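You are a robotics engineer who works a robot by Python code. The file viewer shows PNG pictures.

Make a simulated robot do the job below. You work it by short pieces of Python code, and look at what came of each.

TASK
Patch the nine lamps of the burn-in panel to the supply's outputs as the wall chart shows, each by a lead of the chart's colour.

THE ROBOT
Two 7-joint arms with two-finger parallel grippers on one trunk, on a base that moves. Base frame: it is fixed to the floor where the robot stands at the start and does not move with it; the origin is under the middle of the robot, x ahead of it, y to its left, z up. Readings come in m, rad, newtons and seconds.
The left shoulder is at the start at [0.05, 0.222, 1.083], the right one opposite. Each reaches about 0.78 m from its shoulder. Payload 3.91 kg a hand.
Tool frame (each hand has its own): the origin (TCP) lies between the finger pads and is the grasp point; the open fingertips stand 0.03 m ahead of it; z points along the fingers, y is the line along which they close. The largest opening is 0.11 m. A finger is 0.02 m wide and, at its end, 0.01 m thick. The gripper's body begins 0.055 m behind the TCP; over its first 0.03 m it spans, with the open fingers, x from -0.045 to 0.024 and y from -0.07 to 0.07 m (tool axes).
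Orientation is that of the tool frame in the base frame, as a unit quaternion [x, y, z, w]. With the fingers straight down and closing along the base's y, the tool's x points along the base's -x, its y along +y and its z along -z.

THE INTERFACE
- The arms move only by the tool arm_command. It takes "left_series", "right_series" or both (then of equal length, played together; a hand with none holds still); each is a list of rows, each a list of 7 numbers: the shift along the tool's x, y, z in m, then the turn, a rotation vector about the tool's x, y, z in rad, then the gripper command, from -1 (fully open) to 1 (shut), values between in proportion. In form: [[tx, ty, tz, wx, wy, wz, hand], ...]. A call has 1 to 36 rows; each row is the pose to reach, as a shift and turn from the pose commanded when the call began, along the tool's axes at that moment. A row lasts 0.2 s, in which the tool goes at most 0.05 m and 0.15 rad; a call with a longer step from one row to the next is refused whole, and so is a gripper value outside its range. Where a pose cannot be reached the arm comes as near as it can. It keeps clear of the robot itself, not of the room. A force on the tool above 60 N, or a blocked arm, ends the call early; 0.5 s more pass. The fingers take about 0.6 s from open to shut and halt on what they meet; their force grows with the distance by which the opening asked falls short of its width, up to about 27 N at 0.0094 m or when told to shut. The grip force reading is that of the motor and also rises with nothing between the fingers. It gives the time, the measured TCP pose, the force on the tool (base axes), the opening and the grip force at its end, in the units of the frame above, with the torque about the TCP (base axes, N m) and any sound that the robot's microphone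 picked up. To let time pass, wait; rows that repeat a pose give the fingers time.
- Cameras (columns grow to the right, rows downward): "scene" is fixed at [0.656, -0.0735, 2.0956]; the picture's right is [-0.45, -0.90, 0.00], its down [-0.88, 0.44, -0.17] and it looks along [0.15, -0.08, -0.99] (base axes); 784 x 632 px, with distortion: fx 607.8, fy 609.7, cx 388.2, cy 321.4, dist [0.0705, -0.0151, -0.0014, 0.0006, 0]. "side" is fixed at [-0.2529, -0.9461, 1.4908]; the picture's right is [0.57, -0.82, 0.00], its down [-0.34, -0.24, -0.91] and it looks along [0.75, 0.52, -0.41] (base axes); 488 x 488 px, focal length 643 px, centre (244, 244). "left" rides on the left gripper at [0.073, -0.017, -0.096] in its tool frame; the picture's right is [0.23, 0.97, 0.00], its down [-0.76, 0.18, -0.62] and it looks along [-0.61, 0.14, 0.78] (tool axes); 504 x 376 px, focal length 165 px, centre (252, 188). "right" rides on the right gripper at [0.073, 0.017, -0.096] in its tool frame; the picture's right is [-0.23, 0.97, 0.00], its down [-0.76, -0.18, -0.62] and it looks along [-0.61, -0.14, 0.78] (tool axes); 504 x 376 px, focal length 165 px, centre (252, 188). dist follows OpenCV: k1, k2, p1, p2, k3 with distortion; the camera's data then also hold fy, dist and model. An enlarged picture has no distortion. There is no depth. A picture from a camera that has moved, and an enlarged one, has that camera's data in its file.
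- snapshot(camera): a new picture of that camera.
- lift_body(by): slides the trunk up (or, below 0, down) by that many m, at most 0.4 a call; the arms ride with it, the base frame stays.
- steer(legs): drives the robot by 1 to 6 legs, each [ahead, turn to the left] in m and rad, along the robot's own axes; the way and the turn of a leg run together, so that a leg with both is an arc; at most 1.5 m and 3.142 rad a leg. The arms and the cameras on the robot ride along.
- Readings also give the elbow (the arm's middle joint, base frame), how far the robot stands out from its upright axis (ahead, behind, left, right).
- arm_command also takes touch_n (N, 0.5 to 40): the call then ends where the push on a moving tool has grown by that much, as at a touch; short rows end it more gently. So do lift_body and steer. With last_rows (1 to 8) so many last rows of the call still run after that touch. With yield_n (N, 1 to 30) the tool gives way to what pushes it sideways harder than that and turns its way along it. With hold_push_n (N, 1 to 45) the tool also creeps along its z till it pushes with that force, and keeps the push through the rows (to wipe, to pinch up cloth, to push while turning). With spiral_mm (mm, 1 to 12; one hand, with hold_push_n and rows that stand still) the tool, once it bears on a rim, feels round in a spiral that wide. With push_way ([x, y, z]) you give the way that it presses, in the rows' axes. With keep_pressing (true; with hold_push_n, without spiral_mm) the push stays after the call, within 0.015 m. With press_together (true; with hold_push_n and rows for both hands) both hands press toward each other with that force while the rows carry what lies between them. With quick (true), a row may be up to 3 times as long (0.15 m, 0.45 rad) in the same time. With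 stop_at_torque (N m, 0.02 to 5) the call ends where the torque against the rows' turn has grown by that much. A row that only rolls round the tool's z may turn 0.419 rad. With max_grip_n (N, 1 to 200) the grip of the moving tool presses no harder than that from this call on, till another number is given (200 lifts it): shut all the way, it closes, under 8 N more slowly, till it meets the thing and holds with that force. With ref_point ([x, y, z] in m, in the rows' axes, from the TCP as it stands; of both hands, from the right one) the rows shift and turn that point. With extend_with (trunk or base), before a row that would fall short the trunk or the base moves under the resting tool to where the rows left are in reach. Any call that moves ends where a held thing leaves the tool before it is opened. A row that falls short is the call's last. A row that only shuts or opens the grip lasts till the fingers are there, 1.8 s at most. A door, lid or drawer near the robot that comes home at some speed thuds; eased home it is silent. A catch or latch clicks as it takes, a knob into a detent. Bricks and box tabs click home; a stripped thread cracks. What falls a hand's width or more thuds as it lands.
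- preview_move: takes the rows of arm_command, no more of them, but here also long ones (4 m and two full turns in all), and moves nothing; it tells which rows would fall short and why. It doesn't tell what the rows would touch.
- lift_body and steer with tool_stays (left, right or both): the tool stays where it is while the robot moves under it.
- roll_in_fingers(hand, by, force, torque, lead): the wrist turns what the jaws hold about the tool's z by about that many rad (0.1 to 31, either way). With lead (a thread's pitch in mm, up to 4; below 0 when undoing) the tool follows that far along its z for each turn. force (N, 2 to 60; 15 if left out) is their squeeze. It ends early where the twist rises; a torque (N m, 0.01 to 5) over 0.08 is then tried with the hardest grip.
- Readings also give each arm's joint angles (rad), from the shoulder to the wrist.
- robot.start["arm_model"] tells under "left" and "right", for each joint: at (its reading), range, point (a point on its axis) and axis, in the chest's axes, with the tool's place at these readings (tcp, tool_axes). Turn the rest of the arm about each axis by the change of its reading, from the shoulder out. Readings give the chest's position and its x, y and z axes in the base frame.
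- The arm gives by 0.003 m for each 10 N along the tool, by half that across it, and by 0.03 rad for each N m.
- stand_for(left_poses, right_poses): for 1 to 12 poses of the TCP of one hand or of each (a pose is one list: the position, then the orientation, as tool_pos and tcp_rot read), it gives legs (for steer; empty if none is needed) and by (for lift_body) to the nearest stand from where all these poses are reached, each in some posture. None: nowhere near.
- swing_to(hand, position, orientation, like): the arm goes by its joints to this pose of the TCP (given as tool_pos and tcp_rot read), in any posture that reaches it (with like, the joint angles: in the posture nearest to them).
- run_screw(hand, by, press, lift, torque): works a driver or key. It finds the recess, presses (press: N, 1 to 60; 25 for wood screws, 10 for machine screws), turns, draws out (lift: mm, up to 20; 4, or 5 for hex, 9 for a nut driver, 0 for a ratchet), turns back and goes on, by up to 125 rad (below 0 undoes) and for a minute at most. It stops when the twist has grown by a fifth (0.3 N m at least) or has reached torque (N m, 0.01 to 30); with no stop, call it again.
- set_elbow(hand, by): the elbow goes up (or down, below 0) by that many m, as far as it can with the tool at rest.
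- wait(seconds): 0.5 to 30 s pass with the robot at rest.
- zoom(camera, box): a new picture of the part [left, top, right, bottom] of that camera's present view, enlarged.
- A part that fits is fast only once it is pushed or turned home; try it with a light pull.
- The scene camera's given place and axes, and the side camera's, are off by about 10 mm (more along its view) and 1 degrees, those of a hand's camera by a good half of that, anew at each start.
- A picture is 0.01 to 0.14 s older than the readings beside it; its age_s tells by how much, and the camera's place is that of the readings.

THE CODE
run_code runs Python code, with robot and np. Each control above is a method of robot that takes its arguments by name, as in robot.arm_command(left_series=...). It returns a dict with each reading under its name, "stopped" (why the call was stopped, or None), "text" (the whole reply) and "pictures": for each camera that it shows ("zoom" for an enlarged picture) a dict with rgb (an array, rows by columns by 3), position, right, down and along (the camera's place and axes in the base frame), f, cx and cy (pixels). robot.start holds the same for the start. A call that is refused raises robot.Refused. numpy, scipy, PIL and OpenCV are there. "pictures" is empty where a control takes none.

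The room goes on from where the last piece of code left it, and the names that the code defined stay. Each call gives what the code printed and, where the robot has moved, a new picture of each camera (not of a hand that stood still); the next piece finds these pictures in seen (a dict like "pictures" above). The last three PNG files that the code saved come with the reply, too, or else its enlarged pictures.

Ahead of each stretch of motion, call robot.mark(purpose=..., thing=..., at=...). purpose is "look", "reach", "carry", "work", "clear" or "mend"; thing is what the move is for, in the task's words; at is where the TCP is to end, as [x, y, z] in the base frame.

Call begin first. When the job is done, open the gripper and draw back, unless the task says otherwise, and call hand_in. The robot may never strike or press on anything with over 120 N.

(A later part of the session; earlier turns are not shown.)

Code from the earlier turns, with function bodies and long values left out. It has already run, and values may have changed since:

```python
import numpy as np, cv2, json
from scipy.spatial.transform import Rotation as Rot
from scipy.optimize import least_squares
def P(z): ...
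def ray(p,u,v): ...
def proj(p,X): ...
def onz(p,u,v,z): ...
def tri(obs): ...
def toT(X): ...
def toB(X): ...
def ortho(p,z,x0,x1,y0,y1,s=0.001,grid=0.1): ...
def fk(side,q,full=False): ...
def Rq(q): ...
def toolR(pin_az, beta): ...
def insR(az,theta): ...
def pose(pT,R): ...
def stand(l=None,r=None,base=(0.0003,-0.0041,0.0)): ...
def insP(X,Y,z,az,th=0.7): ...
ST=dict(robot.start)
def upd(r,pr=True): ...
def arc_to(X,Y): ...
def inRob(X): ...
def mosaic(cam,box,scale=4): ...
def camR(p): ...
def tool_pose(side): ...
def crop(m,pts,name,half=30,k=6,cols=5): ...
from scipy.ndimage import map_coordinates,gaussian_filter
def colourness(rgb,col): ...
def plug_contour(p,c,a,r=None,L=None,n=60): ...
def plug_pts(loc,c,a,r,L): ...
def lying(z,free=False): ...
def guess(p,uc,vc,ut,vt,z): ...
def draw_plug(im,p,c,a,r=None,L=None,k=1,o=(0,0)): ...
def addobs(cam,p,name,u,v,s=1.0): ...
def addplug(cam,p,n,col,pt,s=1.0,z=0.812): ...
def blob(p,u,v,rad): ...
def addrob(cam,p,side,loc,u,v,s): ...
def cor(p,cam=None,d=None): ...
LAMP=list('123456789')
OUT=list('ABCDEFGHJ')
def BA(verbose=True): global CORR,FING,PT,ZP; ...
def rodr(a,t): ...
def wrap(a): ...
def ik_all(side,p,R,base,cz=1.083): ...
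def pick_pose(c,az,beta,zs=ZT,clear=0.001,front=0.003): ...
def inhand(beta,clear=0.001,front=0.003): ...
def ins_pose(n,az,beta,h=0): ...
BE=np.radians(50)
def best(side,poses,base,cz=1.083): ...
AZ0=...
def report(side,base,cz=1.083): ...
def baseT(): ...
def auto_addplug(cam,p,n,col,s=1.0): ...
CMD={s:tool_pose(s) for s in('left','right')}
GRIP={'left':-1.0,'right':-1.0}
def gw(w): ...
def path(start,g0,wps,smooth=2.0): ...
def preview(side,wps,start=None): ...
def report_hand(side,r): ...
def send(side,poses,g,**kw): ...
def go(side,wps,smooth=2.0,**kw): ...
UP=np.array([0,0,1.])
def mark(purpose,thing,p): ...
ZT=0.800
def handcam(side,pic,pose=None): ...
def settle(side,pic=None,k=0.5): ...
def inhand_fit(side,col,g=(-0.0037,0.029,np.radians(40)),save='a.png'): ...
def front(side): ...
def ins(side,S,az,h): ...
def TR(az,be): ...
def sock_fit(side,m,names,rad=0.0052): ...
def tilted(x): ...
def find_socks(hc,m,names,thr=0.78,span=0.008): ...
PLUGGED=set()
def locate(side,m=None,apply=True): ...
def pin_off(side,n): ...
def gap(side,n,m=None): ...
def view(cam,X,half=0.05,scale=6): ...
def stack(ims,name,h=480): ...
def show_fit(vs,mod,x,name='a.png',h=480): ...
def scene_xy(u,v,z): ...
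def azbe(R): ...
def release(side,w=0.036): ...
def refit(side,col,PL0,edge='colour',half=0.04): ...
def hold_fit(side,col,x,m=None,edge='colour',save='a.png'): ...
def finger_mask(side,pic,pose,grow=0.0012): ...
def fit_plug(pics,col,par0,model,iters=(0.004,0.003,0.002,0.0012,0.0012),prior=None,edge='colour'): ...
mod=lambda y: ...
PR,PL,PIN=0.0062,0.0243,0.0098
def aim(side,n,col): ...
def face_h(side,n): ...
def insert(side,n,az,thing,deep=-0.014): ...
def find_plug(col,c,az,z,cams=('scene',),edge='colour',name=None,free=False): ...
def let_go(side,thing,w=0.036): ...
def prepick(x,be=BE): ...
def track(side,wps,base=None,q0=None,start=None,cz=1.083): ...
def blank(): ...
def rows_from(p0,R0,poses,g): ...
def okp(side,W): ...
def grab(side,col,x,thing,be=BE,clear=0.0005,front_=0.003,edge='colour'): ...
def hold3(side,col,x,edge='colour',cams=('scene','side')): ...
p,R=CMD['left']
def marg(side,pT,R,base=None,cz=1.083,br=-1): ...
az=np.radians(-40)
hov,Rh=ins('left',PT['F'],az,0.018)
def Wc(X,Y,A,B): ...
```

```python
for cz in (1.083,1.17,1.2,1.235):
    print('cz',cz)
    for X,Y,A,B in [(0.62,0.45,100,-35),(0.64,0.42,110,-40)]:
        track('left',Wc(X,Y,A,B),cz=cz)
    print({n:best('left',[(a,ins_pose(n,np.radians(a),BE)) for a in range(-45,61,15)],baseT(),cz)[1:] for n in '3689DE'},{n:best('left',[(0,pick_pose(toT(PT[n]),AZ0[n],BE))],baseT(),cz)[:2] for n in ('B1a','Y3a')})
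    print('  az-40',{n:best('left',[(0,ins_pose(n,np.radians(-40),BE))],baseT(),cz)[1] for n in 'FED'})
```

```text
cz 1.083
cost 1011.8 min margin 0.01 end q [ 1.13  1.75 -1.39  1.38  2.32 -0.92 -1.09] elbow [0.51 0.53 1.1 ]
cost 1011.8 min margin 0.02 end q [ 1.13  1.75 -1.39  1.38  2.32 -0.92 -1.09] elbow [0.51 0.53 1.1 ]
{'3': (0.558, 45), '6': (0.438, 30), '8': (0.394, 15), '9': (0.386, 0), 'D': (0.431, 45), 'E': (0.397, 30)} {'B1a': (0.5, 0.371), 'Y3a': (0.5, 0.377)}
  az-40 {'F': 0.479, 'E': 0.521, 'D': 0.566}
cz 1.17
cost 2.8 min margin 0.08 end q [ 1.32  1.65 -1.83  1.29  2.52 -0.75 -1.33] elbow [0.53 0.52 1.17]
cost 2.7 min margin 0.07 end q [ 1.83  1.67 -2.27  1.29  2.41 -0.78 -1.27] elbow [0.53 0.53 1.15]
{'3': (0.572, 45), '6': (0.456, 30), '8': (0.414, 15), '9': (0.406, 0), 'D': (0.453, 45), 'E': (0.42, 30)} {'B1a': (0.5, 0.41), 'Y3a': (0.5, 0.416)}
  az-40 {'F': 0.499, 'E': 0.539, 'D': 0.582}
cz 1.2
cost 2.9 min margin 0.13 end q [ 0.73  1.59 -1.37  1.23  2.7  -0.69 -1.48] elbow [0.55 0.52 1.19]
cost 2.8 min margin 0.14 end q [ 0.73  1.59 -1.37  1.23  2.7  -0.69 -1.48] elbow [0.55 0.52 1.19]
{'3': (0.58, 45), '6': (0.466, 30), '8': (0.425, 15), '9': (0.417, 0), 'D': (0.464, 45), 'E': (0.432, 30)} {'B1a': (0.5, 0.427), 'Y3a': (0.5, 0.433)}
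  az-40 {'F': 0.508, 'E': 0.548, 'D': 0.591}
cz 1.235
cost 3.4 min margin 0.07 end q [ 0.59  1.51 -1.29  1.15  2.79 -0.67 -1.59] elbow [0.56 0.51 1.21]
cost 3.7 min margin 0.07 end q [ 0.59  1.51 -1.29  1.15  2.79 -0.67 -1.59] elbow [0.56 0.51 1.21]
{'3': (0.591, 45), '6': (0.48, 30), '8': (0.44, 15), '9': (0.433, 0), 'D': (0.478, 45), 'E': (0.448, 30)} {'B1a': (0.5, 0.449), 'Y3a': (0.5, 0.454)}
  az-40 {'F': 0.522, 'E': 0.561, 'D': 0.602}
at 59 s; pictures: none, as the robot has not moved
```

```python
def lift(by,**kw):
    z0=ST['chest position'][2];r=upd(robot.lift_body(by=by,**kw))
    for s in CMD:
        if kw.get('tool_stays') not in(s,'both'): CMD[s]=(CMD[s][0]+UP*by,CMD[s][1])
        print(s,'err mm',np.round(toT(tool_pose(s)[0]-CMD[s][0])*1000,1));settle(s,k=0.8)
    return r
def track2(side,W,**kw): return track(side,W,cz=ST['chest position'][2],**kw)
p,R=CMD['left']
mark('carry','blue lead to output F',hov)
go('left',[(p+0.025*UP+toB([0.02,0,0]),R,None,0.5),(toB([0.91,0.09,0.92]),TR(25,38),None,0.8)])
lift(0.10)
def Wc(X,Y,A,B):
    return [(toB([0.87,0.20,1.10]),TR(55,5),None,0.9),(toB([0.76,0.33,1.185]),TR(90,-25),None,1),(toB([X,Y,1.18]),TR(A,B),None,0.65),(toB([X+0.03,Y+0.015,1.10]),TR(A+5,B),None,0.55),(toB([0.76,0.49,1.01]),TR((A+140)/2,-40),None,0.8),(hov+0.035*UP,Rh,None,0.8),(hov,Rh,None,0.4)]
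for X,Y,A,B in [(0.62,0.45,100,-35),(0.635,0.45,100,-38),(0.65,0.44,105,-40),(0.66,0.42,110,-40)]:
    W=Wc(X,Y,A,B);print(X,Y,A,B);track2('left',W)
    if okp('left',W): break
zz=view('scene',toB([0.78,0.0,0.82]),0.2,3);stack([zz['rgb']],'a.png',450)
```

```text
left t 61.1 stop: None | tcpT [0.9097 0.0913 0.9192] err mm [-0.3  1.3 -0.8] rot err [-0.005 -0.001 -0.001] F [ 0.3  0.6 -0.9] w 0.0114 gf 26.9 
  q [1.965, 0.515, -2.131, 1.777, 1.201, -1.389, -1.138] elbowT [0.7334 0.3006 1.1763] chest 1.0825
   ["left joints allow a turn about the tool's z of: [1.92, -4.712]"]
t 62.8 stopped None baseT [0.3512 0.0348] -15.3 chest z 1.183
left err mm [ 0.4  0.4 -2.8]
right err mm [ 2.  -0.1 -0.8]
0.62 0.45 100 -35
cost 2.7 min margin 0.06 end q [ 0.67  1.63 -1.27  1.26  2.67 -0.71 -1.43] elbow [0.54 0.52 1.18]
33 rows; step 1 : every row is in reach
at 63 s; pictures: scene, right, left, side, a.png
```

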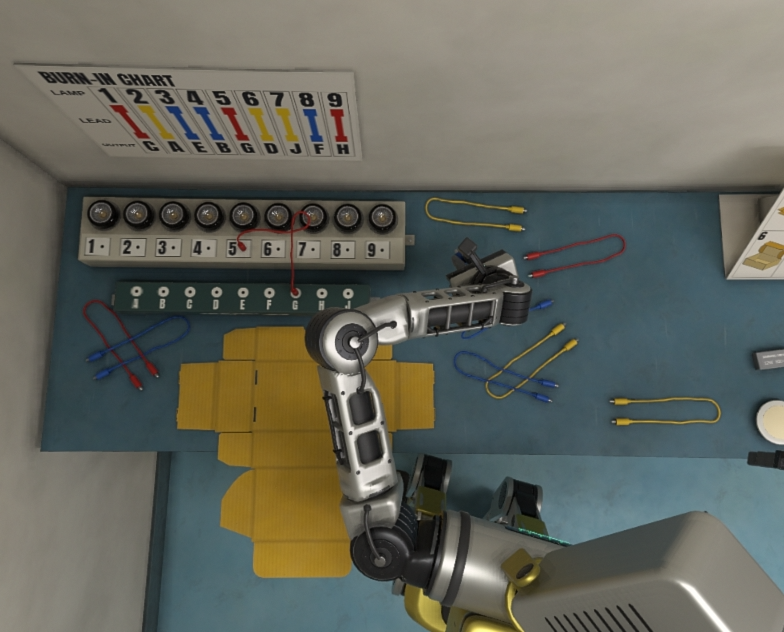

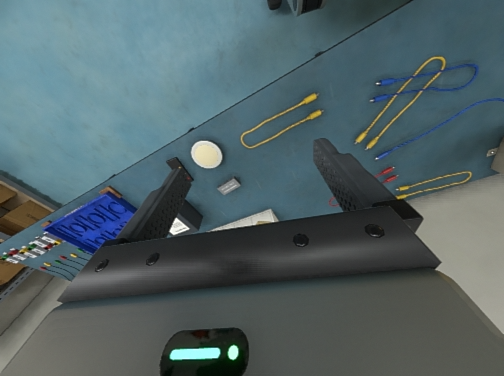

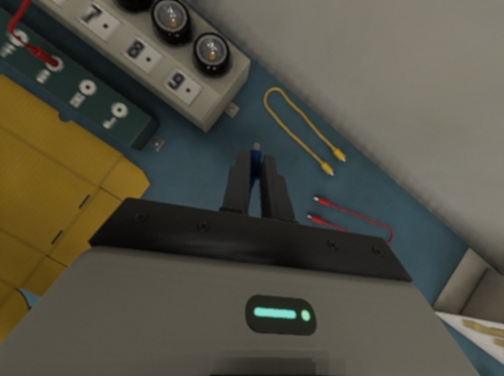

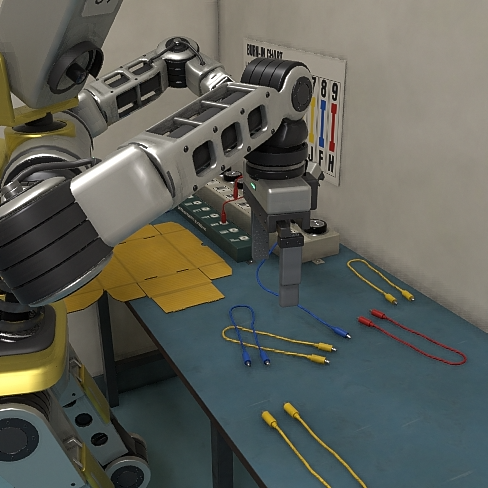

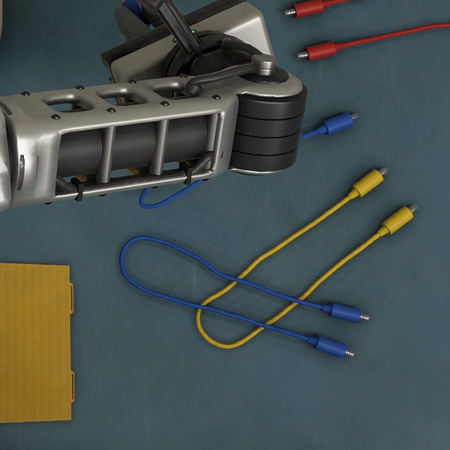

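```python
go('left',W,2.5);m,obs=aim('left','F','blue')
```

```text
left t 70.7 stop: None | tcpT [0.8749 0.5024 0.8918] err mm [-2.9  0.1  1.1] rot err [-0.004  0.001 -0.001] F [-0.3  0.2 -0.5] w 0.0114 gf 27.5 
  q [1.641, 1.637, -2.149, 1.279, 2.508, -0.733, -1.33] elbowT [0.532  0.5295 1.1692] chest 1.1798
   ["left joints allow a turn about the tool's z of: [1.745, -4.363]"]
locate {'4': [0.0, -0.1], 'D': [-0.1, -0.2], 'E': [-0.1, 0.2], 'F': [0.3, -0.0], 'H': [0.2, 0.1], 'J': [-0.3, 0.1]} dp mm [-2.6  0.4  0.6] dr [-0.0024  0.0002  0.0007]
tip - socket mm [-2.6  0.3  8.8] axis [-0.0002 -0.0024 -1.    ]
at 71 s; pictures: scene, left, side, a.png
```

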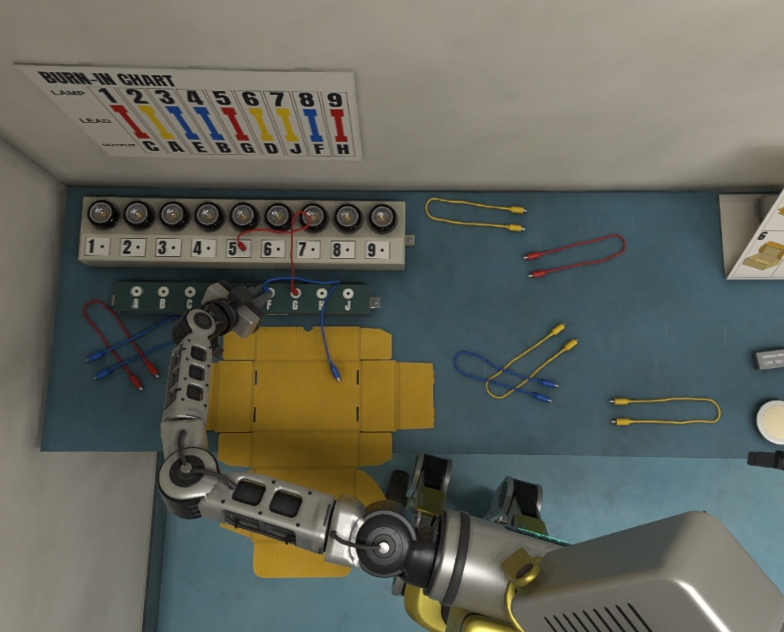

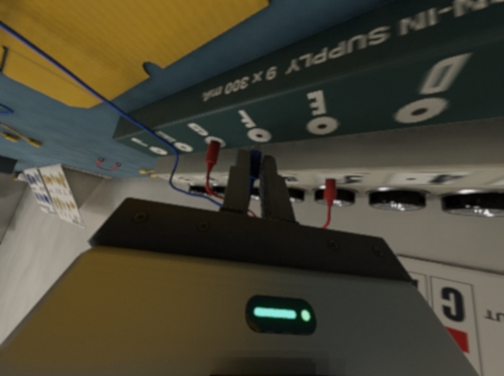

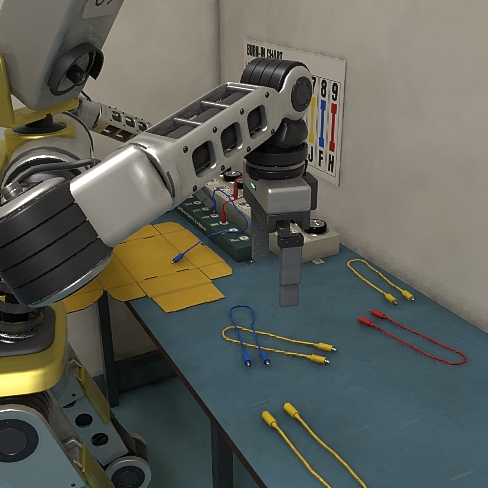

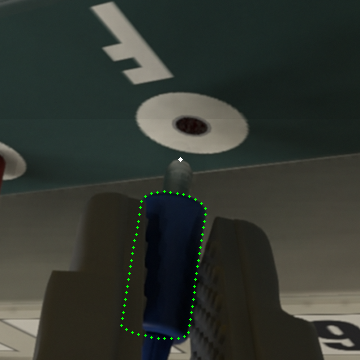

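```python
def insert(side,n,az,thing,deep=-0.0135):
    mark('work',thing,ins(side,PT[n],az,0)[0]);PLUGGED.add(n)
    r=send(side,[ins(side,PT[n],az,h) for h in (0.0140,0.0115,0.0095,0.007,0.004,0.002)],1.0,touch_n=13)
    h=face_h(side,n);print('face at',round(h*1000,1))
    if r.get('stopped') or h>0.008: print('NOT ENTERED');PLUGGED.discard(n);return False
    r=send(side,[ins(side,PT[n],az,h) for h in np.linspace(-0.001,deep,6)],1.0,touch_n=24)
    snap='snap' in r['text'];d0=gap(side,n)
    if not snap or r.get('stopped'): print('CHECK: snap',snap);return False
    r=send(side,[ins(side,PT[n],az,h) for h in (-0.005,d0[2]+0.001,d0[2]+0.0022)],1.0)
    d=gap(side,n);ok=d[2]-d0[2]<0.0006 and ST[side+'_ft_force'][2]<-1.0;print('HOLDS' if ok else 'CHECK pull');return ok
def report_hand(side,r):
    p,R=tool_pose(side);cp,cR=CMD[side]
    ex=[l for l in r['text'].split('\n') if l.split(':')[0] not in robot.start and not l.startswith('stops so far') and 'joints allow' not in l and 'mean force' not in l]
    print(side,'t',ST['t'],'tcpT',toT(p),'err',np.round(toT(p-cp)*1000,1),'F',np.round(toT(ST[side+'_ft_force']),1),'w',ST[side+'_grip_width'],'q',np.round(ST[side+'_joint angles'],2),'elbow',toT(ST[side+'_elbow']).round(2),ex or '')
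def locate(side,m=None,apply=True):
    m=m or mosaic(side,[0,20,504,230],4)
    obs=find_socks(handcam(side,m),m,[n for n in LAMP+OUT if n not in PLUGGED]);p,R=CMD[side]
    def ps(x): return p+x[:3],Rot.from_rotvec(x[3:]).as_matrix()@R
    p_m,R_m=tool_pose(side)
    def res(x):
        hc=handcam(side,m,ps(x));o=[(proj(hc,PT[n])-uv)/1.0 for n,uv in obs.items()]
        return np.concatenate(o+[(ps(x)[0]-p_m)/0.0012,Rot.from_matrix(ps(x)[1]@R_m.T).as_rotvec()/0.003])
    while True:
        sol=least_squares(res,np.zeros(6),loss='soft_l1',x_scale=0.001);rr=np.abs(res(sol.x)[:2*len(obs)]).reshape(-1,2).max(1) if obs else np.zeros(1)
        if rr.max()<2.5: break
        obs.pop(list(obs)[rr.argmax()])
    print('locate',''.join(obs),'res',round(rr.max(),1),'dp mm',np.round(toT(sol.x[:3])*1000,1))
    if apply: CMD[side]=ps(sol.x)
    return m,obs
def free_plug(col,uv,uvtip,z=0.809,cams=('scene','side'),edge='colour'):
    c=scene_xy(*uv,z);t=scene_xy(*uvtip,z)
    return find_plug(col,c,np.arctan2(*(t-c)[1::-1]),z,cams,edge,'a.png',free=True)
ok=insert('left','F',az,'blue lead: plug into output F')
PLUG=free_plug('blue',(335,373),(339,382))
```

```text
left t 72.3 tcpT [0.8793 0.5028 0.8789] err [1.5 0.5 4.2] F [-4.6  0.   6.7] w 0.0114 q [ 1.61  1.59 -2.19  1.24  2.62 -0.7  -1.42] elbow [0.54 0.53 1.17] 
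face at 6.2
left t 73.8 tcpT [0.8772 0.5028 0.8729] err [-0.6  0.6 13.7] F [-8.1  0.6 25.6] w 0.0115 q [ 1.58  1.57 -2.21  1.21  2.73 -0.69 -1.51] elbow [0.55 0.52 1.17] ['heard: snap']
locate 4DEH res 0.3 dp mm [ 0.   0.1 -0.8]
face - socket mm [ 0.1  0.3 -0.1]
left t 74.7 tcpT [0.8783 0.5023 0.8733] err [ 0.5  0.  -1.6] F [ 2.3 -0.8 -4.4] w 0.0114 q [ 1.59  1.59 -2.18  1.24  2.62 -0.69 -1.42] elbow [0.54 0.53 1.17] 
locate 4DEHJ res 0.9 dp mm [-0.5 -0.2 -0.5]
face - socket mm [0.1 0.  0. ]
HOLDS
plug [0.728  0.3533 0.8102] [-161.6495    8.532 ] {'n': [29, 31], 'inl': 38, 'med': 0.21}
at 75 s; pictures: scene, left, side, a.png
```

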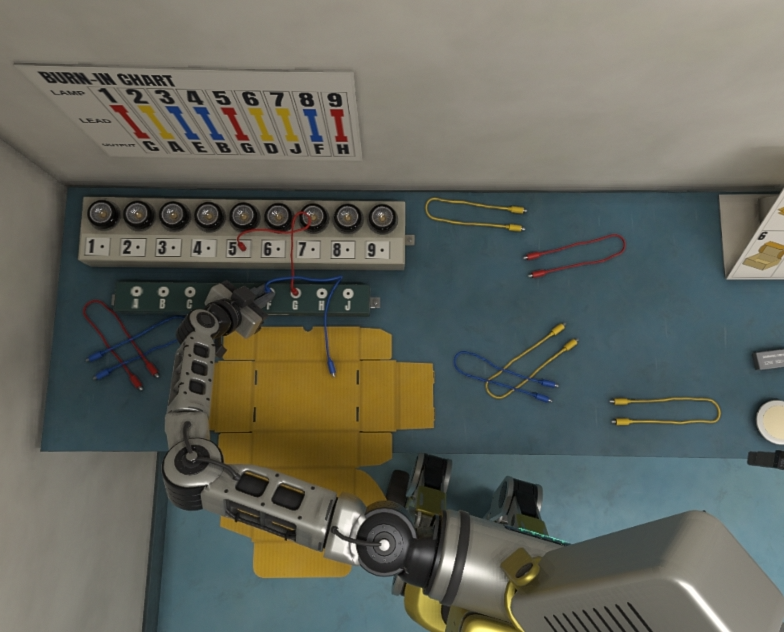

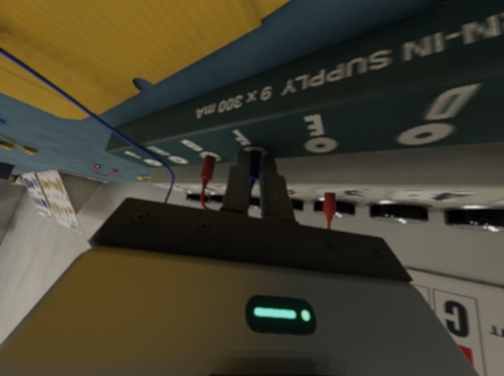

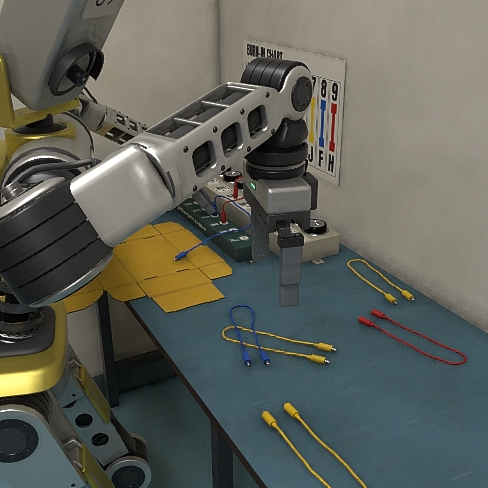

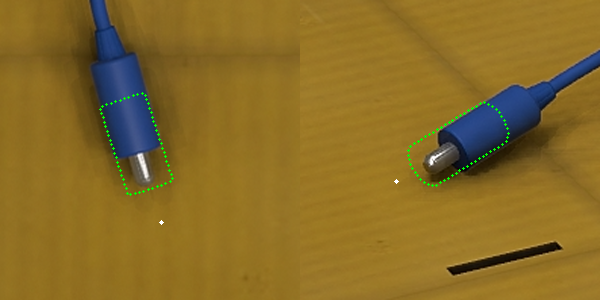

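```python
def seed(v,col,z,mask=None):
    mk=(colourness(cv2.GaussianBlur(v['rgb'],(0,0),1),col)>0.5).astype(np.uint8) if mask is None else mask
    H,W_=mk.shape;mpp=(onz(v,W_/2,H/2,z)-v['position'])@v['along']/v['f'];k=int(0.0085/mpp)|1
    op=cv2.morphologyEx(mk,cv2.MORPH_OPEN,cv2.getStructuringElement(cv2.MORPH_ELLIPSE,(k,k)))
    n,lab,st,ce=cv2.connectedComponentsWithStats(op);i=1+np.argmin(np.linalg.norm(ce[1:]-[W_/2,H/2],axis=1))
    yx=np.argwhere(lab==i)[:,::-1];c=yx.mean(0);d=np.linalg.svd(yx-c,full_matrices=False)[2][0]
    def cov(sg): 
        q=c+sg*d*np.arange(0.015,0.028,0.001)[:,None]/mpp;return map_coordinates(cv2.dilate(mk,np.ones((7,7),np.uint8)),[q[:,1],q[:,0]],order=0).mean()
    if cov(1)>cov(-1): d=-d
    g=guess(v,*c,*(c+d*20),z);return g
def free_plug(col,uv,z=0.810,cams=('scene','side'),edge='colour',g=None):
    if g is None: g=seed(view('scene',toB(scene_xy(*uv,z)),0.045),col,z)
    return find_plug(col,g[:2],g[2],z,cams,edge,'a.png',free=True)
def grasp_pose(x,zs,th=np.radians(40),clear=0.0005,front_=0.003,extra=0.002):
    c,a,_,_=tilted(x);R=toolR(x[3],np.pi/2-th-x[4]);n=np.cos(th)*R[:,0]-np.sin(th)*R[:,2]
    tcp=c+a*(PL/2-front_-(0.03*np.cos(th)+0.01*np.sin(th)))+n*(-PR-extra+0.03*np.sin(th)+0.01*np.cos(th))
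    low=(tcp+R@[-0.01,0,0.03])[2]
    if low<zs+clear: tcp=tcp+n*(zs+clear-low)/n[2]
    return tcp,R
def prepick(x,zs,**kw):
    pk,Rk=grasp_pose(x,zs,**kw);return pk-0.010*Rk[:,2]+0.02*UP,Rk
def grab(side,col,x,zs,thing,edge='colour',**kw):
    pk,Rk=grasp_pose(x,zs,**kw);mark('reach',thing,pk)
    poses,g=path(CMD[side],GRIP[side],[(pk+0.006*UP,Rk,None,0.4),(pk,Rk,None,0.12)],1.0)
    r=send(side,poses+[poses[-1]],list(g)+[1.0])
    return hold3(side,col,x,edge)
ZC=0.8025
PLUG=free_plug('blue',(333,369))
p,R=CMD['left'];pre,Rk=prepick(PLUG,ZC);A,B=azbe(Rk)
W=[(p-0.05*R[:,2]+0.01*UP,R,None,0.6),(toB([0.77,0.46,0.95]),TR((140+A)/2,0),None,1),(pre+0.04*UP-toB([0.01,0,0]),Rk,None,1),(pre,Rk,None,0.5)]
if okp('left',W) and abs(PLUG[4])<0.5:
    let_go('left','blue lead at output F')
    mark('reach','blue lead, second plug',pre);go('left',W);settle('left',k=0.7)
    vs=[view(k,toB(PLUG[:3]),0.04) for k in('left','side')]
    x,info=fit_plug(vs,'blue',PLUG,tilted,prior=[.01,.01,.002,.3,.2]);print(x[:3],np.degrees(x[3:]),info);show_fit(vs,tilted,x,h=300)
```

```text
plug [0.7375 0.3559 0.8122] [-165.0897   11.9443] {'n': [74, 64], 'inl': 78, 'med': 0.21}
18 rows; step 1 : every row is in reach
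left t 75.4 tcpT [0.8785 0.5032 0.8724] err [ 0.7  0.9 -0.7] F [ 0.4  0.4 -0.3] w 0.0365 q [ 1.59  1.59 -2.19  1.23  2.63 -0.69 -1.43] elbow [0.55 0.52 1.17] 
left t 79.5 tcpT [0.7595 0.3616 0.8628] err [ 0.7 -0.   0.2] F [-0.4 -0.1 -0.6] w 0.0365 q [ 1.16  1.25 -1.61  1.39  1.92 -1.67  0.62] elbow [0.63 0.48 1.14] 
[0.7359 0.3569 0.8108] [-165.0966   11.4587] {'n': [70, 49], 'inl': 70, 'med': 0.14}
at 79 s; pictures: scene, left, side, a.png
```

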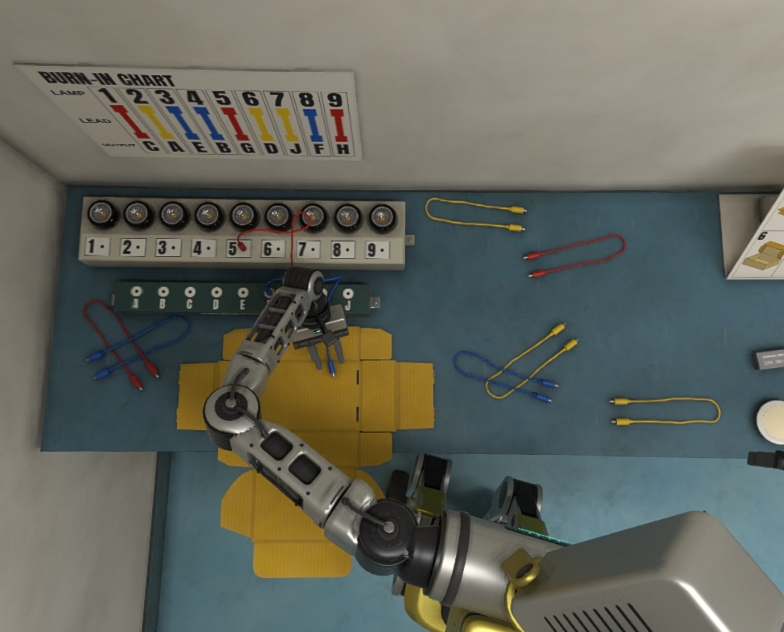

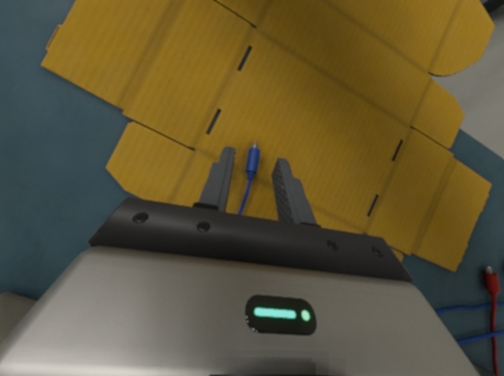

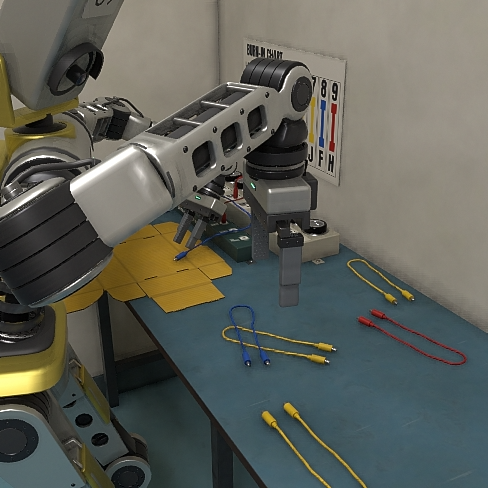

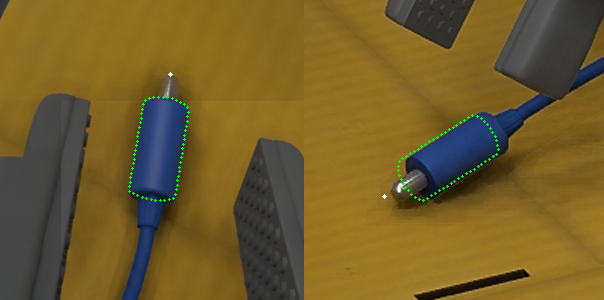

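```python
x[2]=0.8110
x,v=refit('left','blue',x)
ok=grab('left','blue',x,ZC,'blue lead, second plug')
p,R=CMD['left'];A,B=azbe(R);az=np.radians(10);hov,Rh=ins('left',PT['8'],az,0.018)
W=[(p+0.04*UP,R,None,0.6),(toB([0.76,0.33,0.94]),TR(A,5),None,1),(toB([0.86,0.305,0.975]),TR(192,-32),None,1),(hov+0.045*UP-toB([0.02,0,0]),Rh,None,0.9),(hov,Rh,None,0.4)]
if ok and okp('left',W):
    mark('carry','blue lead to lamp 8',hov);go('left',W);m,obs=aim('left','8','blue')
```

```text
plug [0.736 0.357 0.811] [-165.152    11.4587] moved mm [0. 0.] {'n': [70], 'inl': 45, 'med': 0.15}
left t 81.0 tcpT [0.7526 0.3604 0.8343] err [ 1.1 -0.7  0.9] F [ 0.6 -1.5 -0.9] w 0.0114 q [ 1.1   1.22 -1.62  1.35  1.92 -1.61  0.57] elbow [0.63 0.47 1.13] 
hold [-0.0019  0.      0.0272] 40.8 shift mm [-1.2  0.3 -0.3] dtilt 0.8 {'n': [40, 41, 18], 'inl': 60, 'med': 0.19}
17 rows; step 1 : every row is in reach
left t 84.9 tcpT [0.966  0.3193 0.9036] err [ 0.2  1.1 -0.7] F [-0.   0.8  0.6] w 0.0115 q [ 1.25  1.23 -1.61  1.71  0.68 -0.93  1.31] elbow [0.64 0.48 1.14] 
locate 6789H res 0.5 dp mm [-0.4 -0.4 -1.1]
tip - socket mm [-0.2 -0.4  7.2] axis [ 0.004 -0.001 -1.   ]
at 85 s; pictures: scene, left, side, a.png
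```

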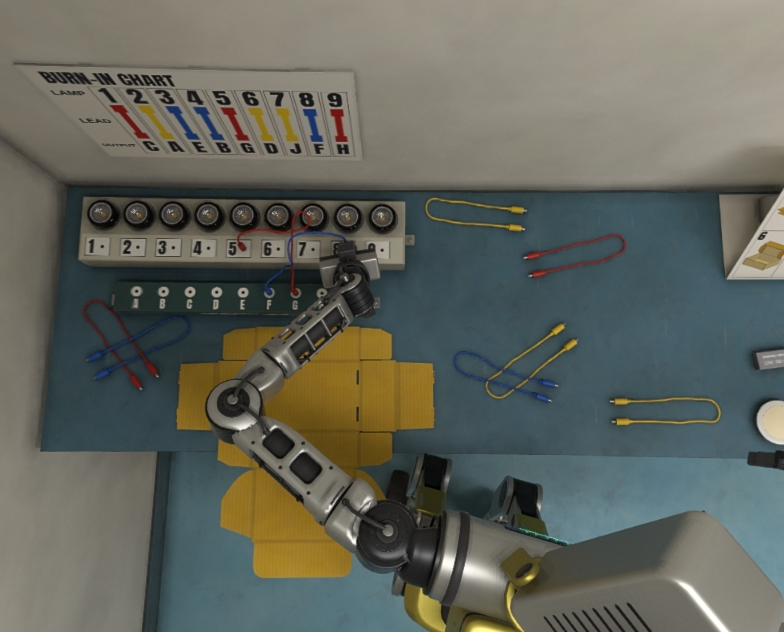

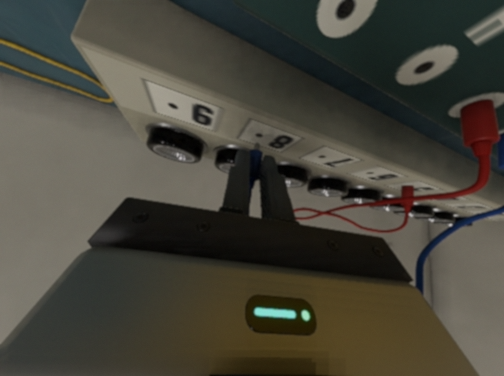

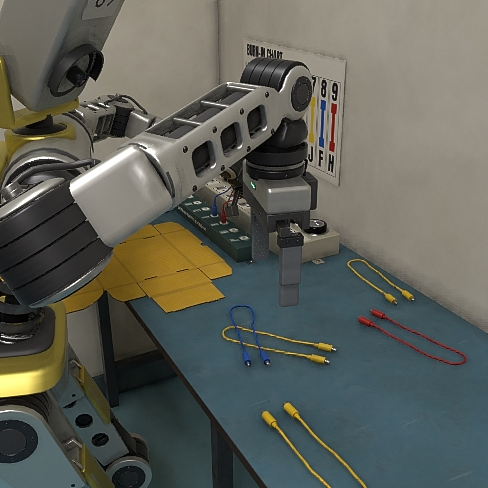

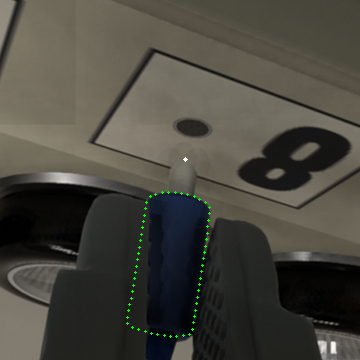

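```python
ok=insert('left','8',az,'blue lead: plug into lamp 8')
PLUG=free_plug('blue',(549,384),0.8062);PLUGb=free_plug('blue',(543,398),0.8062)
vs=[view('scene',toB([0.74,-0.04,0.81]),0.15,4),view('side',toB([0.95,0.42,0.92]),0.13,6)]
stack([w['rgb'] for w in vs],'a.png',500)
```

```text
left t 86.4 tcpT [0.9664 0.3194 0.8926] err [0.6 1.2 4.3] F [-1.8  1.2  6.7] w 0.0114 q [ 1.22  1.21 -1.61  1.69  0.66 -0.91  1.33] elbow [0.64 0.47 1.14] 
face at 6.3
left t 87.8 tcpT [0.9659 0.3188 0.8865] err [ 0.1  0.6 13.7] F [-8.7  2.3 23. ] w 0.0114 q [ 1.2   1.2  -1.61  1.68  0.62 -0.9   1.36] elbow [0.64 0.47 1.13] ['heard: snap']
locate 679HJ res 0.3 dp mm [-1.3 -1.  -0.5]
face - socket mm [-0.8 -0.3 -0. ]
left t 88.6 tcpT [0.9663 0.3189 0.8878] err [ 0.5  0.7 -0.7] F [-0.2  0.4 -2.3] w 0.0114 q [ 1.21  1.21 -1.6   1.68  0.67 -0.91  1.32] elbow [0.64 0.47 1.13] 
locate 679HJ res 0.6 dp mm [-1.  -0.9 -1.2]
face - socket mm [-0.8 -0.2  0.2]
HOLDS
plug [ 0.7038 -0.1061  0.8064] [-102.5118    2.6206] {'n': [71, 68], 'inl': 135, 'med': 0.08}
plug [ 0.6737 -0.0917  0.8066] [-108.2835    4.7377] {'n': [71, 68], 'inl': 136, 'med': 0.07}
at 89 s; pictures: scene, left, side, a.png
```

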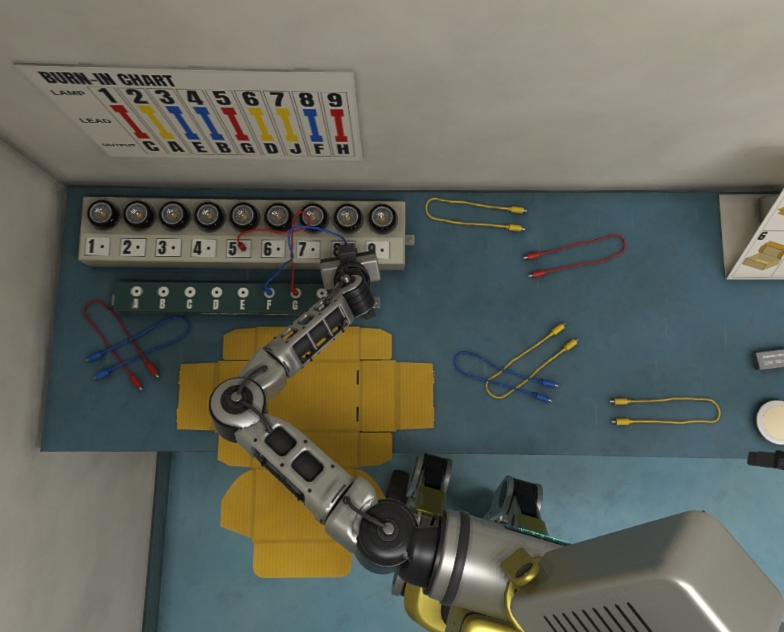

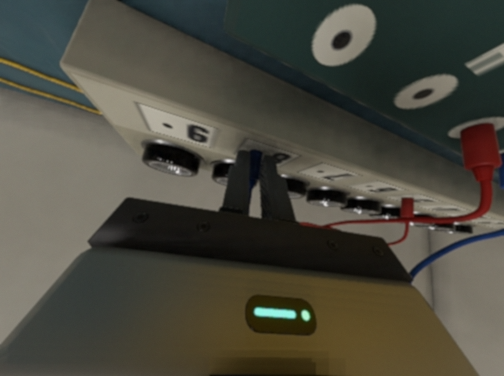

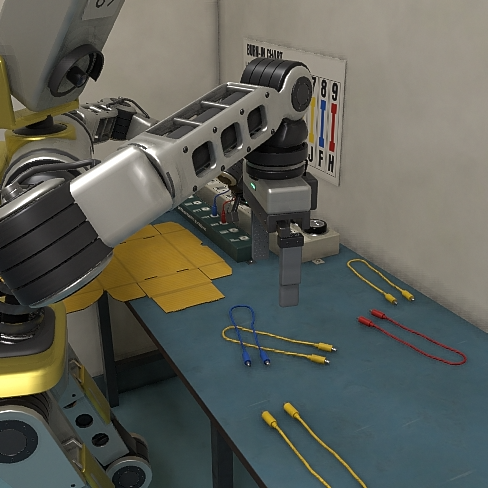

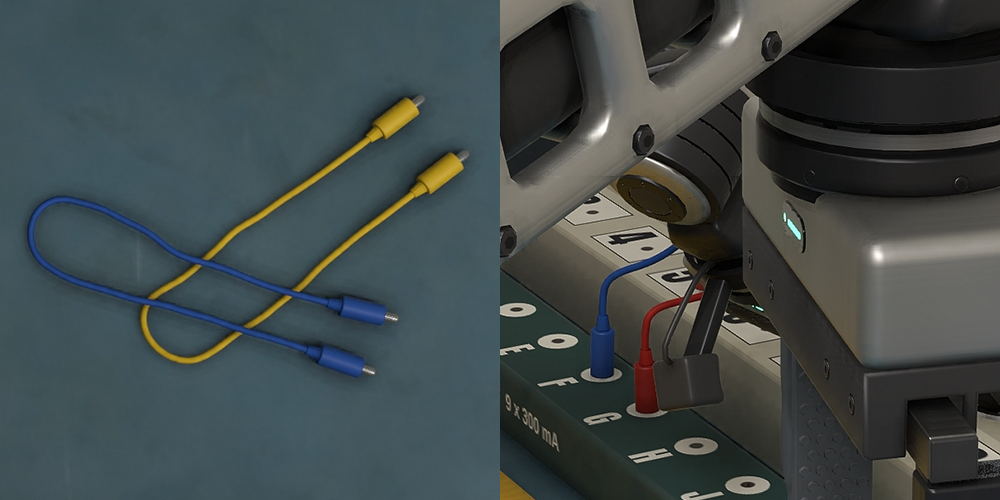

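```python
def go_pick(side,col,PLUG,zs,via,w,thing,prev=None,edge='colour',cams=(),**kw):
    p,R=CMD[side];pre,Rk=prepick(PLUG,zs,**kw)
    W=([(p-0.06*R[:,2]+0.01*UP,R,None,0.6)] if prev else [])+[(toB(a),b,gw(w),1) for a,b in via]+[(pre+0.04*UP,Rk,gw(w),1),(pre,Rk,None,0.5)]
    if not okp(side,W): track2(side,W);return None
    if prev: let_go(side,prev,min(w,0.030))
    mark('reach',thing,pre);r=go(side,W);settle(side,k=0.7)
    x,v=refit(side,col,PLUG,edge);show_fit([v],tilted,x,h=300);return x
PLUG=PLUGb.copy();PLUG[4]=np.radians(2);PLUG[2]=0.8066
x=go_pick('left','blue',PLUG,ZT,[([0.78,0.15,0.97],TR(220,5))],0.026,'blue lead, first plug','blue lead at lamp 8')
```

```text
20 rows; step 1 : every row is in reach
left t 89.4 tcpT [0.9683 0.3183 0.8878] err [2.4 0.1 1.1] F [ 0.4  0.3 -0.6] w 0.0263 q [ 1.21  1.21 -1.6   1.68  0.66 -0.9   1.32] elbow [0.64 0.47 1.13] 
left t 93.9 tcpT [ 0.6836 -0.0654  0.855 ] err [1.4 0.6 0.3] F [ 0.6 -0.   0. ] w 0.0263 q [ 0.87  0.66 -1.4   1.88  1.44 -0.74  2.5 ] elbow [0.68 0.35 1.02] 
plug [ 0.673  -0.0915  0.8066] [-108.7011    2.    ] moved mm [-0.7  0.2] {'n': [73], 'inl': 68, 'med': 0.03}
at 94 s; pictures: scene, left, side, a.png
```

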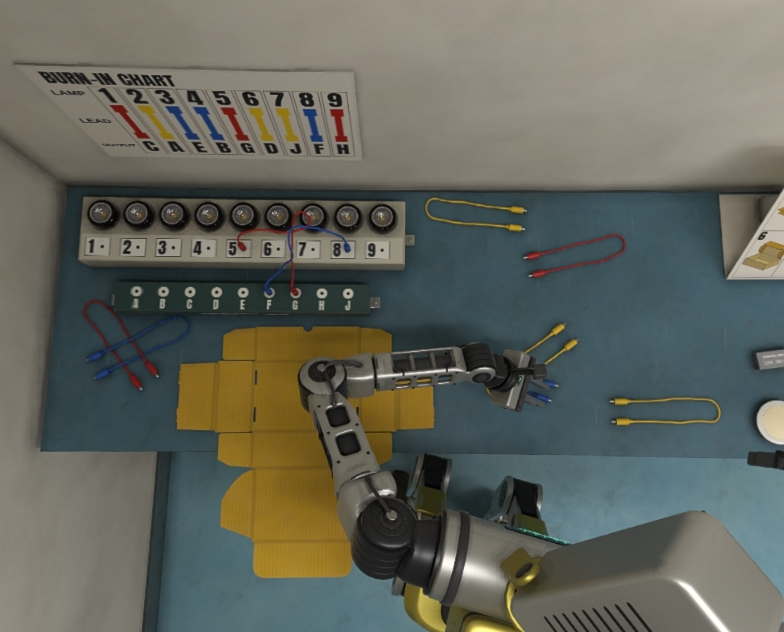

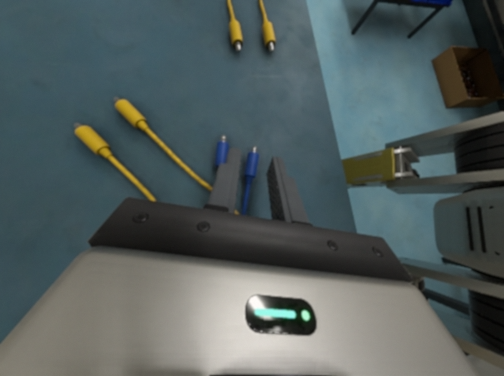

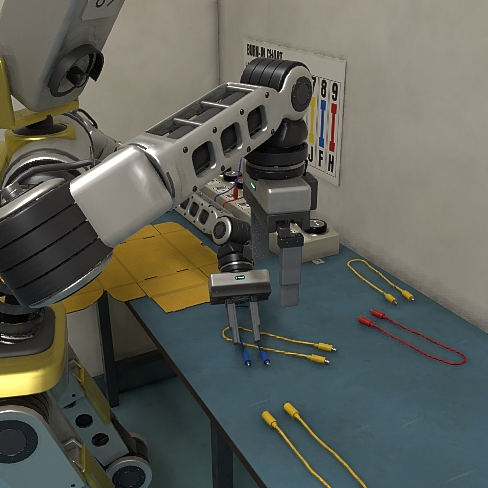

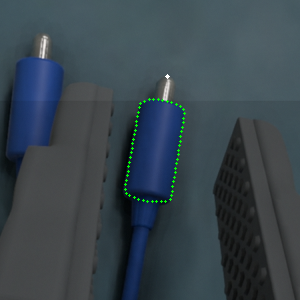

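```python
ok=grab('left','blue',x,ZT,'blue lead, first plug')
p,R=CMD['left'];A,B=azbe(R);az=np.radians(-45);hov,Rh=ins('left',PT['E'],az,0.018)
def lay(X,Y,A,B,S,Ai): return [(toB([X,Y,1.18]),TR(A,B),None,0.65),(toB([X+0.03,Y+0.015,1.10]),TR(A+5,B),None,0.55),(toB([0.76,S,1.01]),TR((A+Ai)/2,-40),None,0.8),(hov+0.035*UP,Rh,None,0.8),(hov,Rh,None,0.4)]
if ok:
  for X,Y,A2,B2 in [(0.60,0.50,100,-35),(0.62,0.50,100,-38),(0.64,0.49,105,-40)]:
    W=[(p+0.04*UP,R,None,0.5),(toB([0.70,0.0,1.0]),TR(A-20,25),None,1),(toB([0.73,0.16,1.16]),TR(175,-10),None,1),(toB([0.71,0.35,1.185]),TR(125,-30),None,0.9)]+lay(X,Y,A2,B2,0.55,135)
    if okp('left',W):
        mark('carry','blue lead to output E',hov);go('left',W,2.5);m,obs=aim('left','E','blue');break
```

```text
left t 95.5 tcpT [ 0.6783 -0.0734  0.8278] err [-1.  -0.4 -0.2] F [-0.6 -0.3 -0.6] w 0.0114 q [ 0.83  0.62 -1.44  1.81  1.42 -0.7   2.44] elbow [0.68 0.34 1.01] 
hold [-0.0027  0.      0.028 ] 38.3 shift mm [-0.1  0.4 -0.6] dtilt -1.8 {'n': [37, 40, 45], 'inl': 96, 'med': 0.22}
42 rows; step 2 : every row is in reach
left t 103.2 tcpT [0.7669 0.5478 1.0054] err [ 0.9 -1.2 -0.4] F [0.6 0.4 0. ] w 0.0117 q [ 1.56  1.94 -1.66  1.33  2.29 -1.4  -1.51] elbow [0.45 0.54 1.18] 
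left t 105.0 tcpT [0.88   0.5579 0.8903] err [-1.2 -0.1 -0. ] F [-0.5 -0.  -0.5] w 0.0117 q [ 1.38  1.5  -2.    0.9   2.74 -0.98 -1.62] elbow [0.57 0.51 1.16] 
locate 34CDE res 0.5 dp mm [-1.7 -0.3 -0.6]
tip - socket mm [-1.8 -0.2  7.6] axis [-0.0028  0.0022 -1.    ]
at 105 s; pictures: scene, left, side, a.png
```

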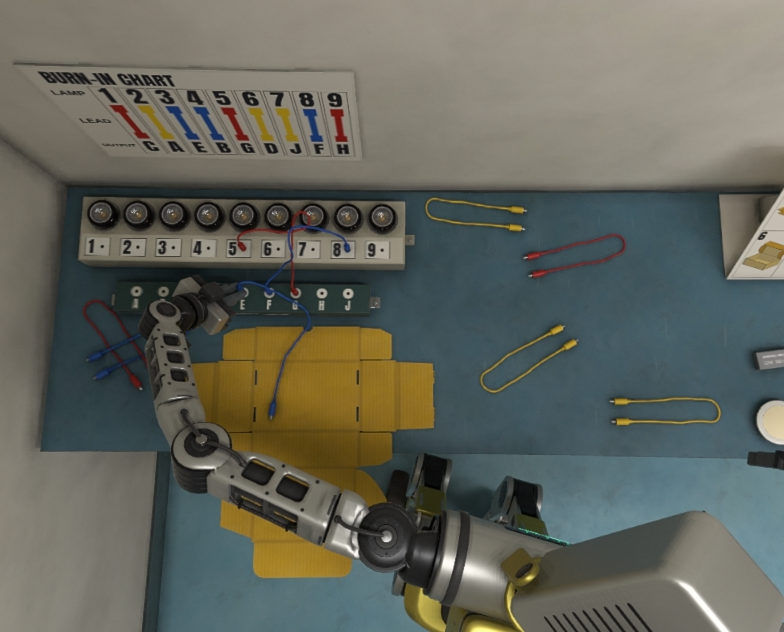

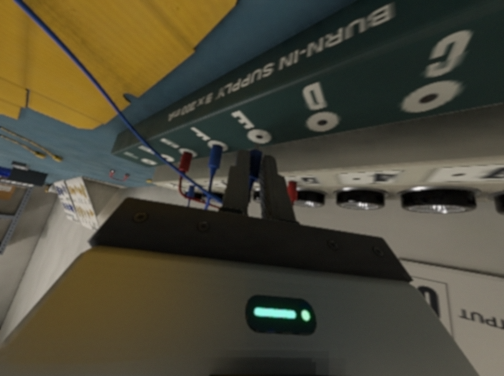

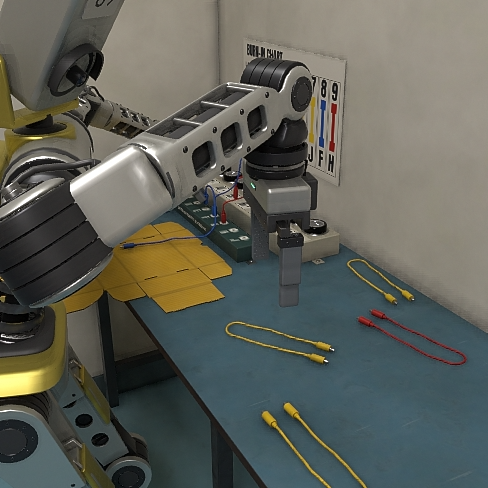

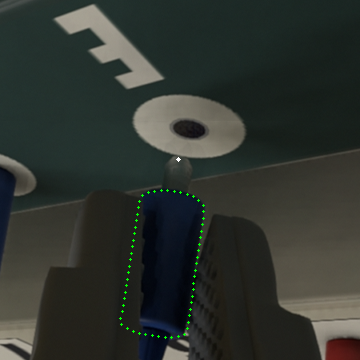

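```python
ok=insert('left','E',az,'blue lead: plug into output E')
if ok:
    PLUG=free_plug('blue',(272,410))
    A=np.degrees(PLUG[3])%360
    x=go_pick('left','blue',PLUG,ZC,[([0.73,0.54,0.95],TR((135+A)/2,0))],0.034,'blue lead, second plug','blue lead at output E')
```

```text
left t 106.5 tcpT [0.8807 0.5586 0.8791] err [-0.6  0.5  4.8] F [-3.9 -1.3  9.1] w 0.0117 q [ 1.31  1.45 -2.    0.83  2.86 -1.   -1.7 ] elbow [0.58 0.51 1.16] 
face at 7.0
left t 108.2 tcpT [0.8801 0.5582 0.8736] err [-1.2  0.1 14.8] F [-8.4 -0.6 25.4] w 0.0115 q [ 1.12  1.43 -1.83  0.78  2.89 -1.01 -1.74] elbow [0.58 0.51 1.15] ['heard: snap']
locate 34CD res 0.5 dp mm [-0.6  1.6 -1.1]
face - socket mm [-1.1  0.9  0.9]
left t 109.0 tcpT [0.8803 0.5592 0.8731] err [-1.   1.1 -2.3] F [-1.3 -0.9 -3.7] w 0.0115 q [ 1.16  1.46 -1.82  0.84  2.8  -0.99 -1.67] elbow [0.58 0.51 1.16] 
locate 34CDH res 0.4 dp mm [ 0.3 -0.1 -0.3]
face - socket mm [-0.7  0.8  0.6]
HOLDS
plug [0.6495 0.4803 0.8095] [167.5995   1.9349] {'n': [70, 48], 'inl': 67, 'med': 0.31}
18 rows; step 1 : every row is in reach
left t 109.8 tcpT [0.8823 0.5596 0.8735] err [ 1.   1.6 -0.1] F [1.3 0.2 0. ] w 0.0298 q [ 1.16  1.45 -1.82  0.83  2.8  -1.   -1.67] elbow [0.58 0.51 1.16] 
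left t 113.8 tcpT [0.6758 0.4745 0.8578] err [-0.  -0.   0.6] F [-0.4  0.   0.5] w 0.0336 q [ 0.7   1.42 -1.24  1.5   1.58 -1.86  0.11] elbow [0.58 0.51 1.14] 
plug [0.6488 0.4813 0.8095] [169.6013   1.9349] moved mm [-0.7  0.9] {'n': [78], 'inl': 47, 'med': 0.17}
at 114 s; pictures: scene, left, side, a.png
```

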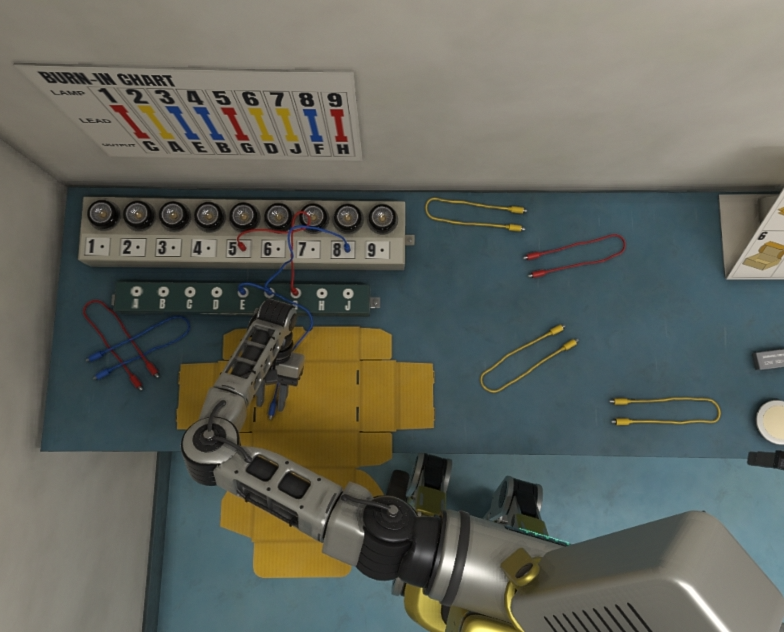

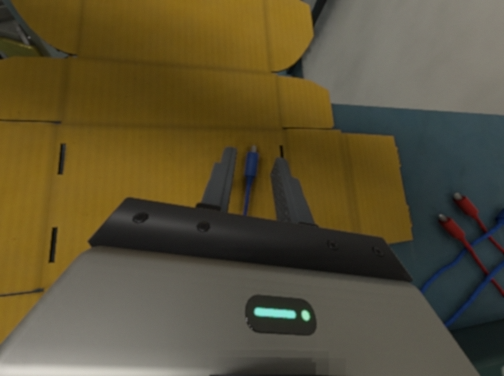

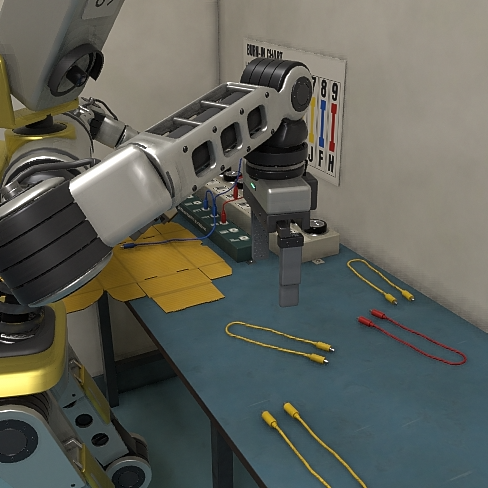

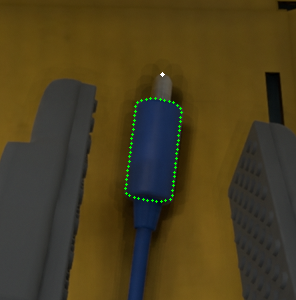

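```python
x[2]=0.8090
x,v=refit('left','blue',x)
ok=grab('left','blue',x,ZC,'blue lead, second plug')
p,R=CMD['left'];A,B=azbe(R);az=np.radians(38);hov,Rh=ins('left',PT['3'],az,0.018)
W=[(p+0.04*UP,R,None,0.6),(toB([0.72,0.54,0.94]),TR(A+15,5),None,1),(toB([0.86,0.64,0.965]),TR(208,-32),None,1),(hov+0.04*UP-toB([0.02,0.01,0]),Rh,None,0.9),(hov,Rh,None,0.4)]
track2('left',W)
if ok and okp('left',W+[(ins('left',PT['3'],az,-0.014)[0],Rh,None,0.4)]):
    mark('carry','blue lead to lamp 3',hov);go('left',W);m,obs=aim('left','3','blue')
```

```text
plug [0.6486 0.4818 0.809 ] [169.4673   1.9349] moved mm [-0.2  0.5] {'n': [78], 'inl': 45, 'med': 0.2}
left t 115.4 tcpT [0.6689 0.4785 0.83  ] err [ 1.   0.3 -0.5] F [-0.3 -0.1  3. ] w 0.0117 q [ 0.65  1.38 -1.26  1.43  1.58 -1.79  0.11] elbow [0.58 0.5  1.12] 
hold [-0.0032  0.      0.0282] 40.3 shift mm [-1.2 -0.  -0.4] dtilt 0.4 {'n': [26, 42, 12], 'inl': 47, 'med': 0.23}
cost 1.6 min margin 0.16 end q [ 0.82  1.21 -0.85  0.62  1.17 -0.71  0.4 ] elbow [0.62 0.47 1.11]
21 rows; step 1 : every row is in reach
left t 119.9 tcpT [0.9721 0.6799 0.9057] err [-0.1  1.4  1.3] F [ 0.  -0.2 -0.3] w 0.0118 q [ 0.96  1.22 -1.13  0.6   1.3  -0.65  0.43] elbow [0.62 0.48 1.12] 
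locate 1234AB res 0.5 dp mm [-0.4 -0.5  0.6]
tip - socket mm [-0.2 -0.6  8.9] axis [ 0.0067 -0.0035 -1.    ]
at 120 s; pictures: scene, left, side, a.png
```

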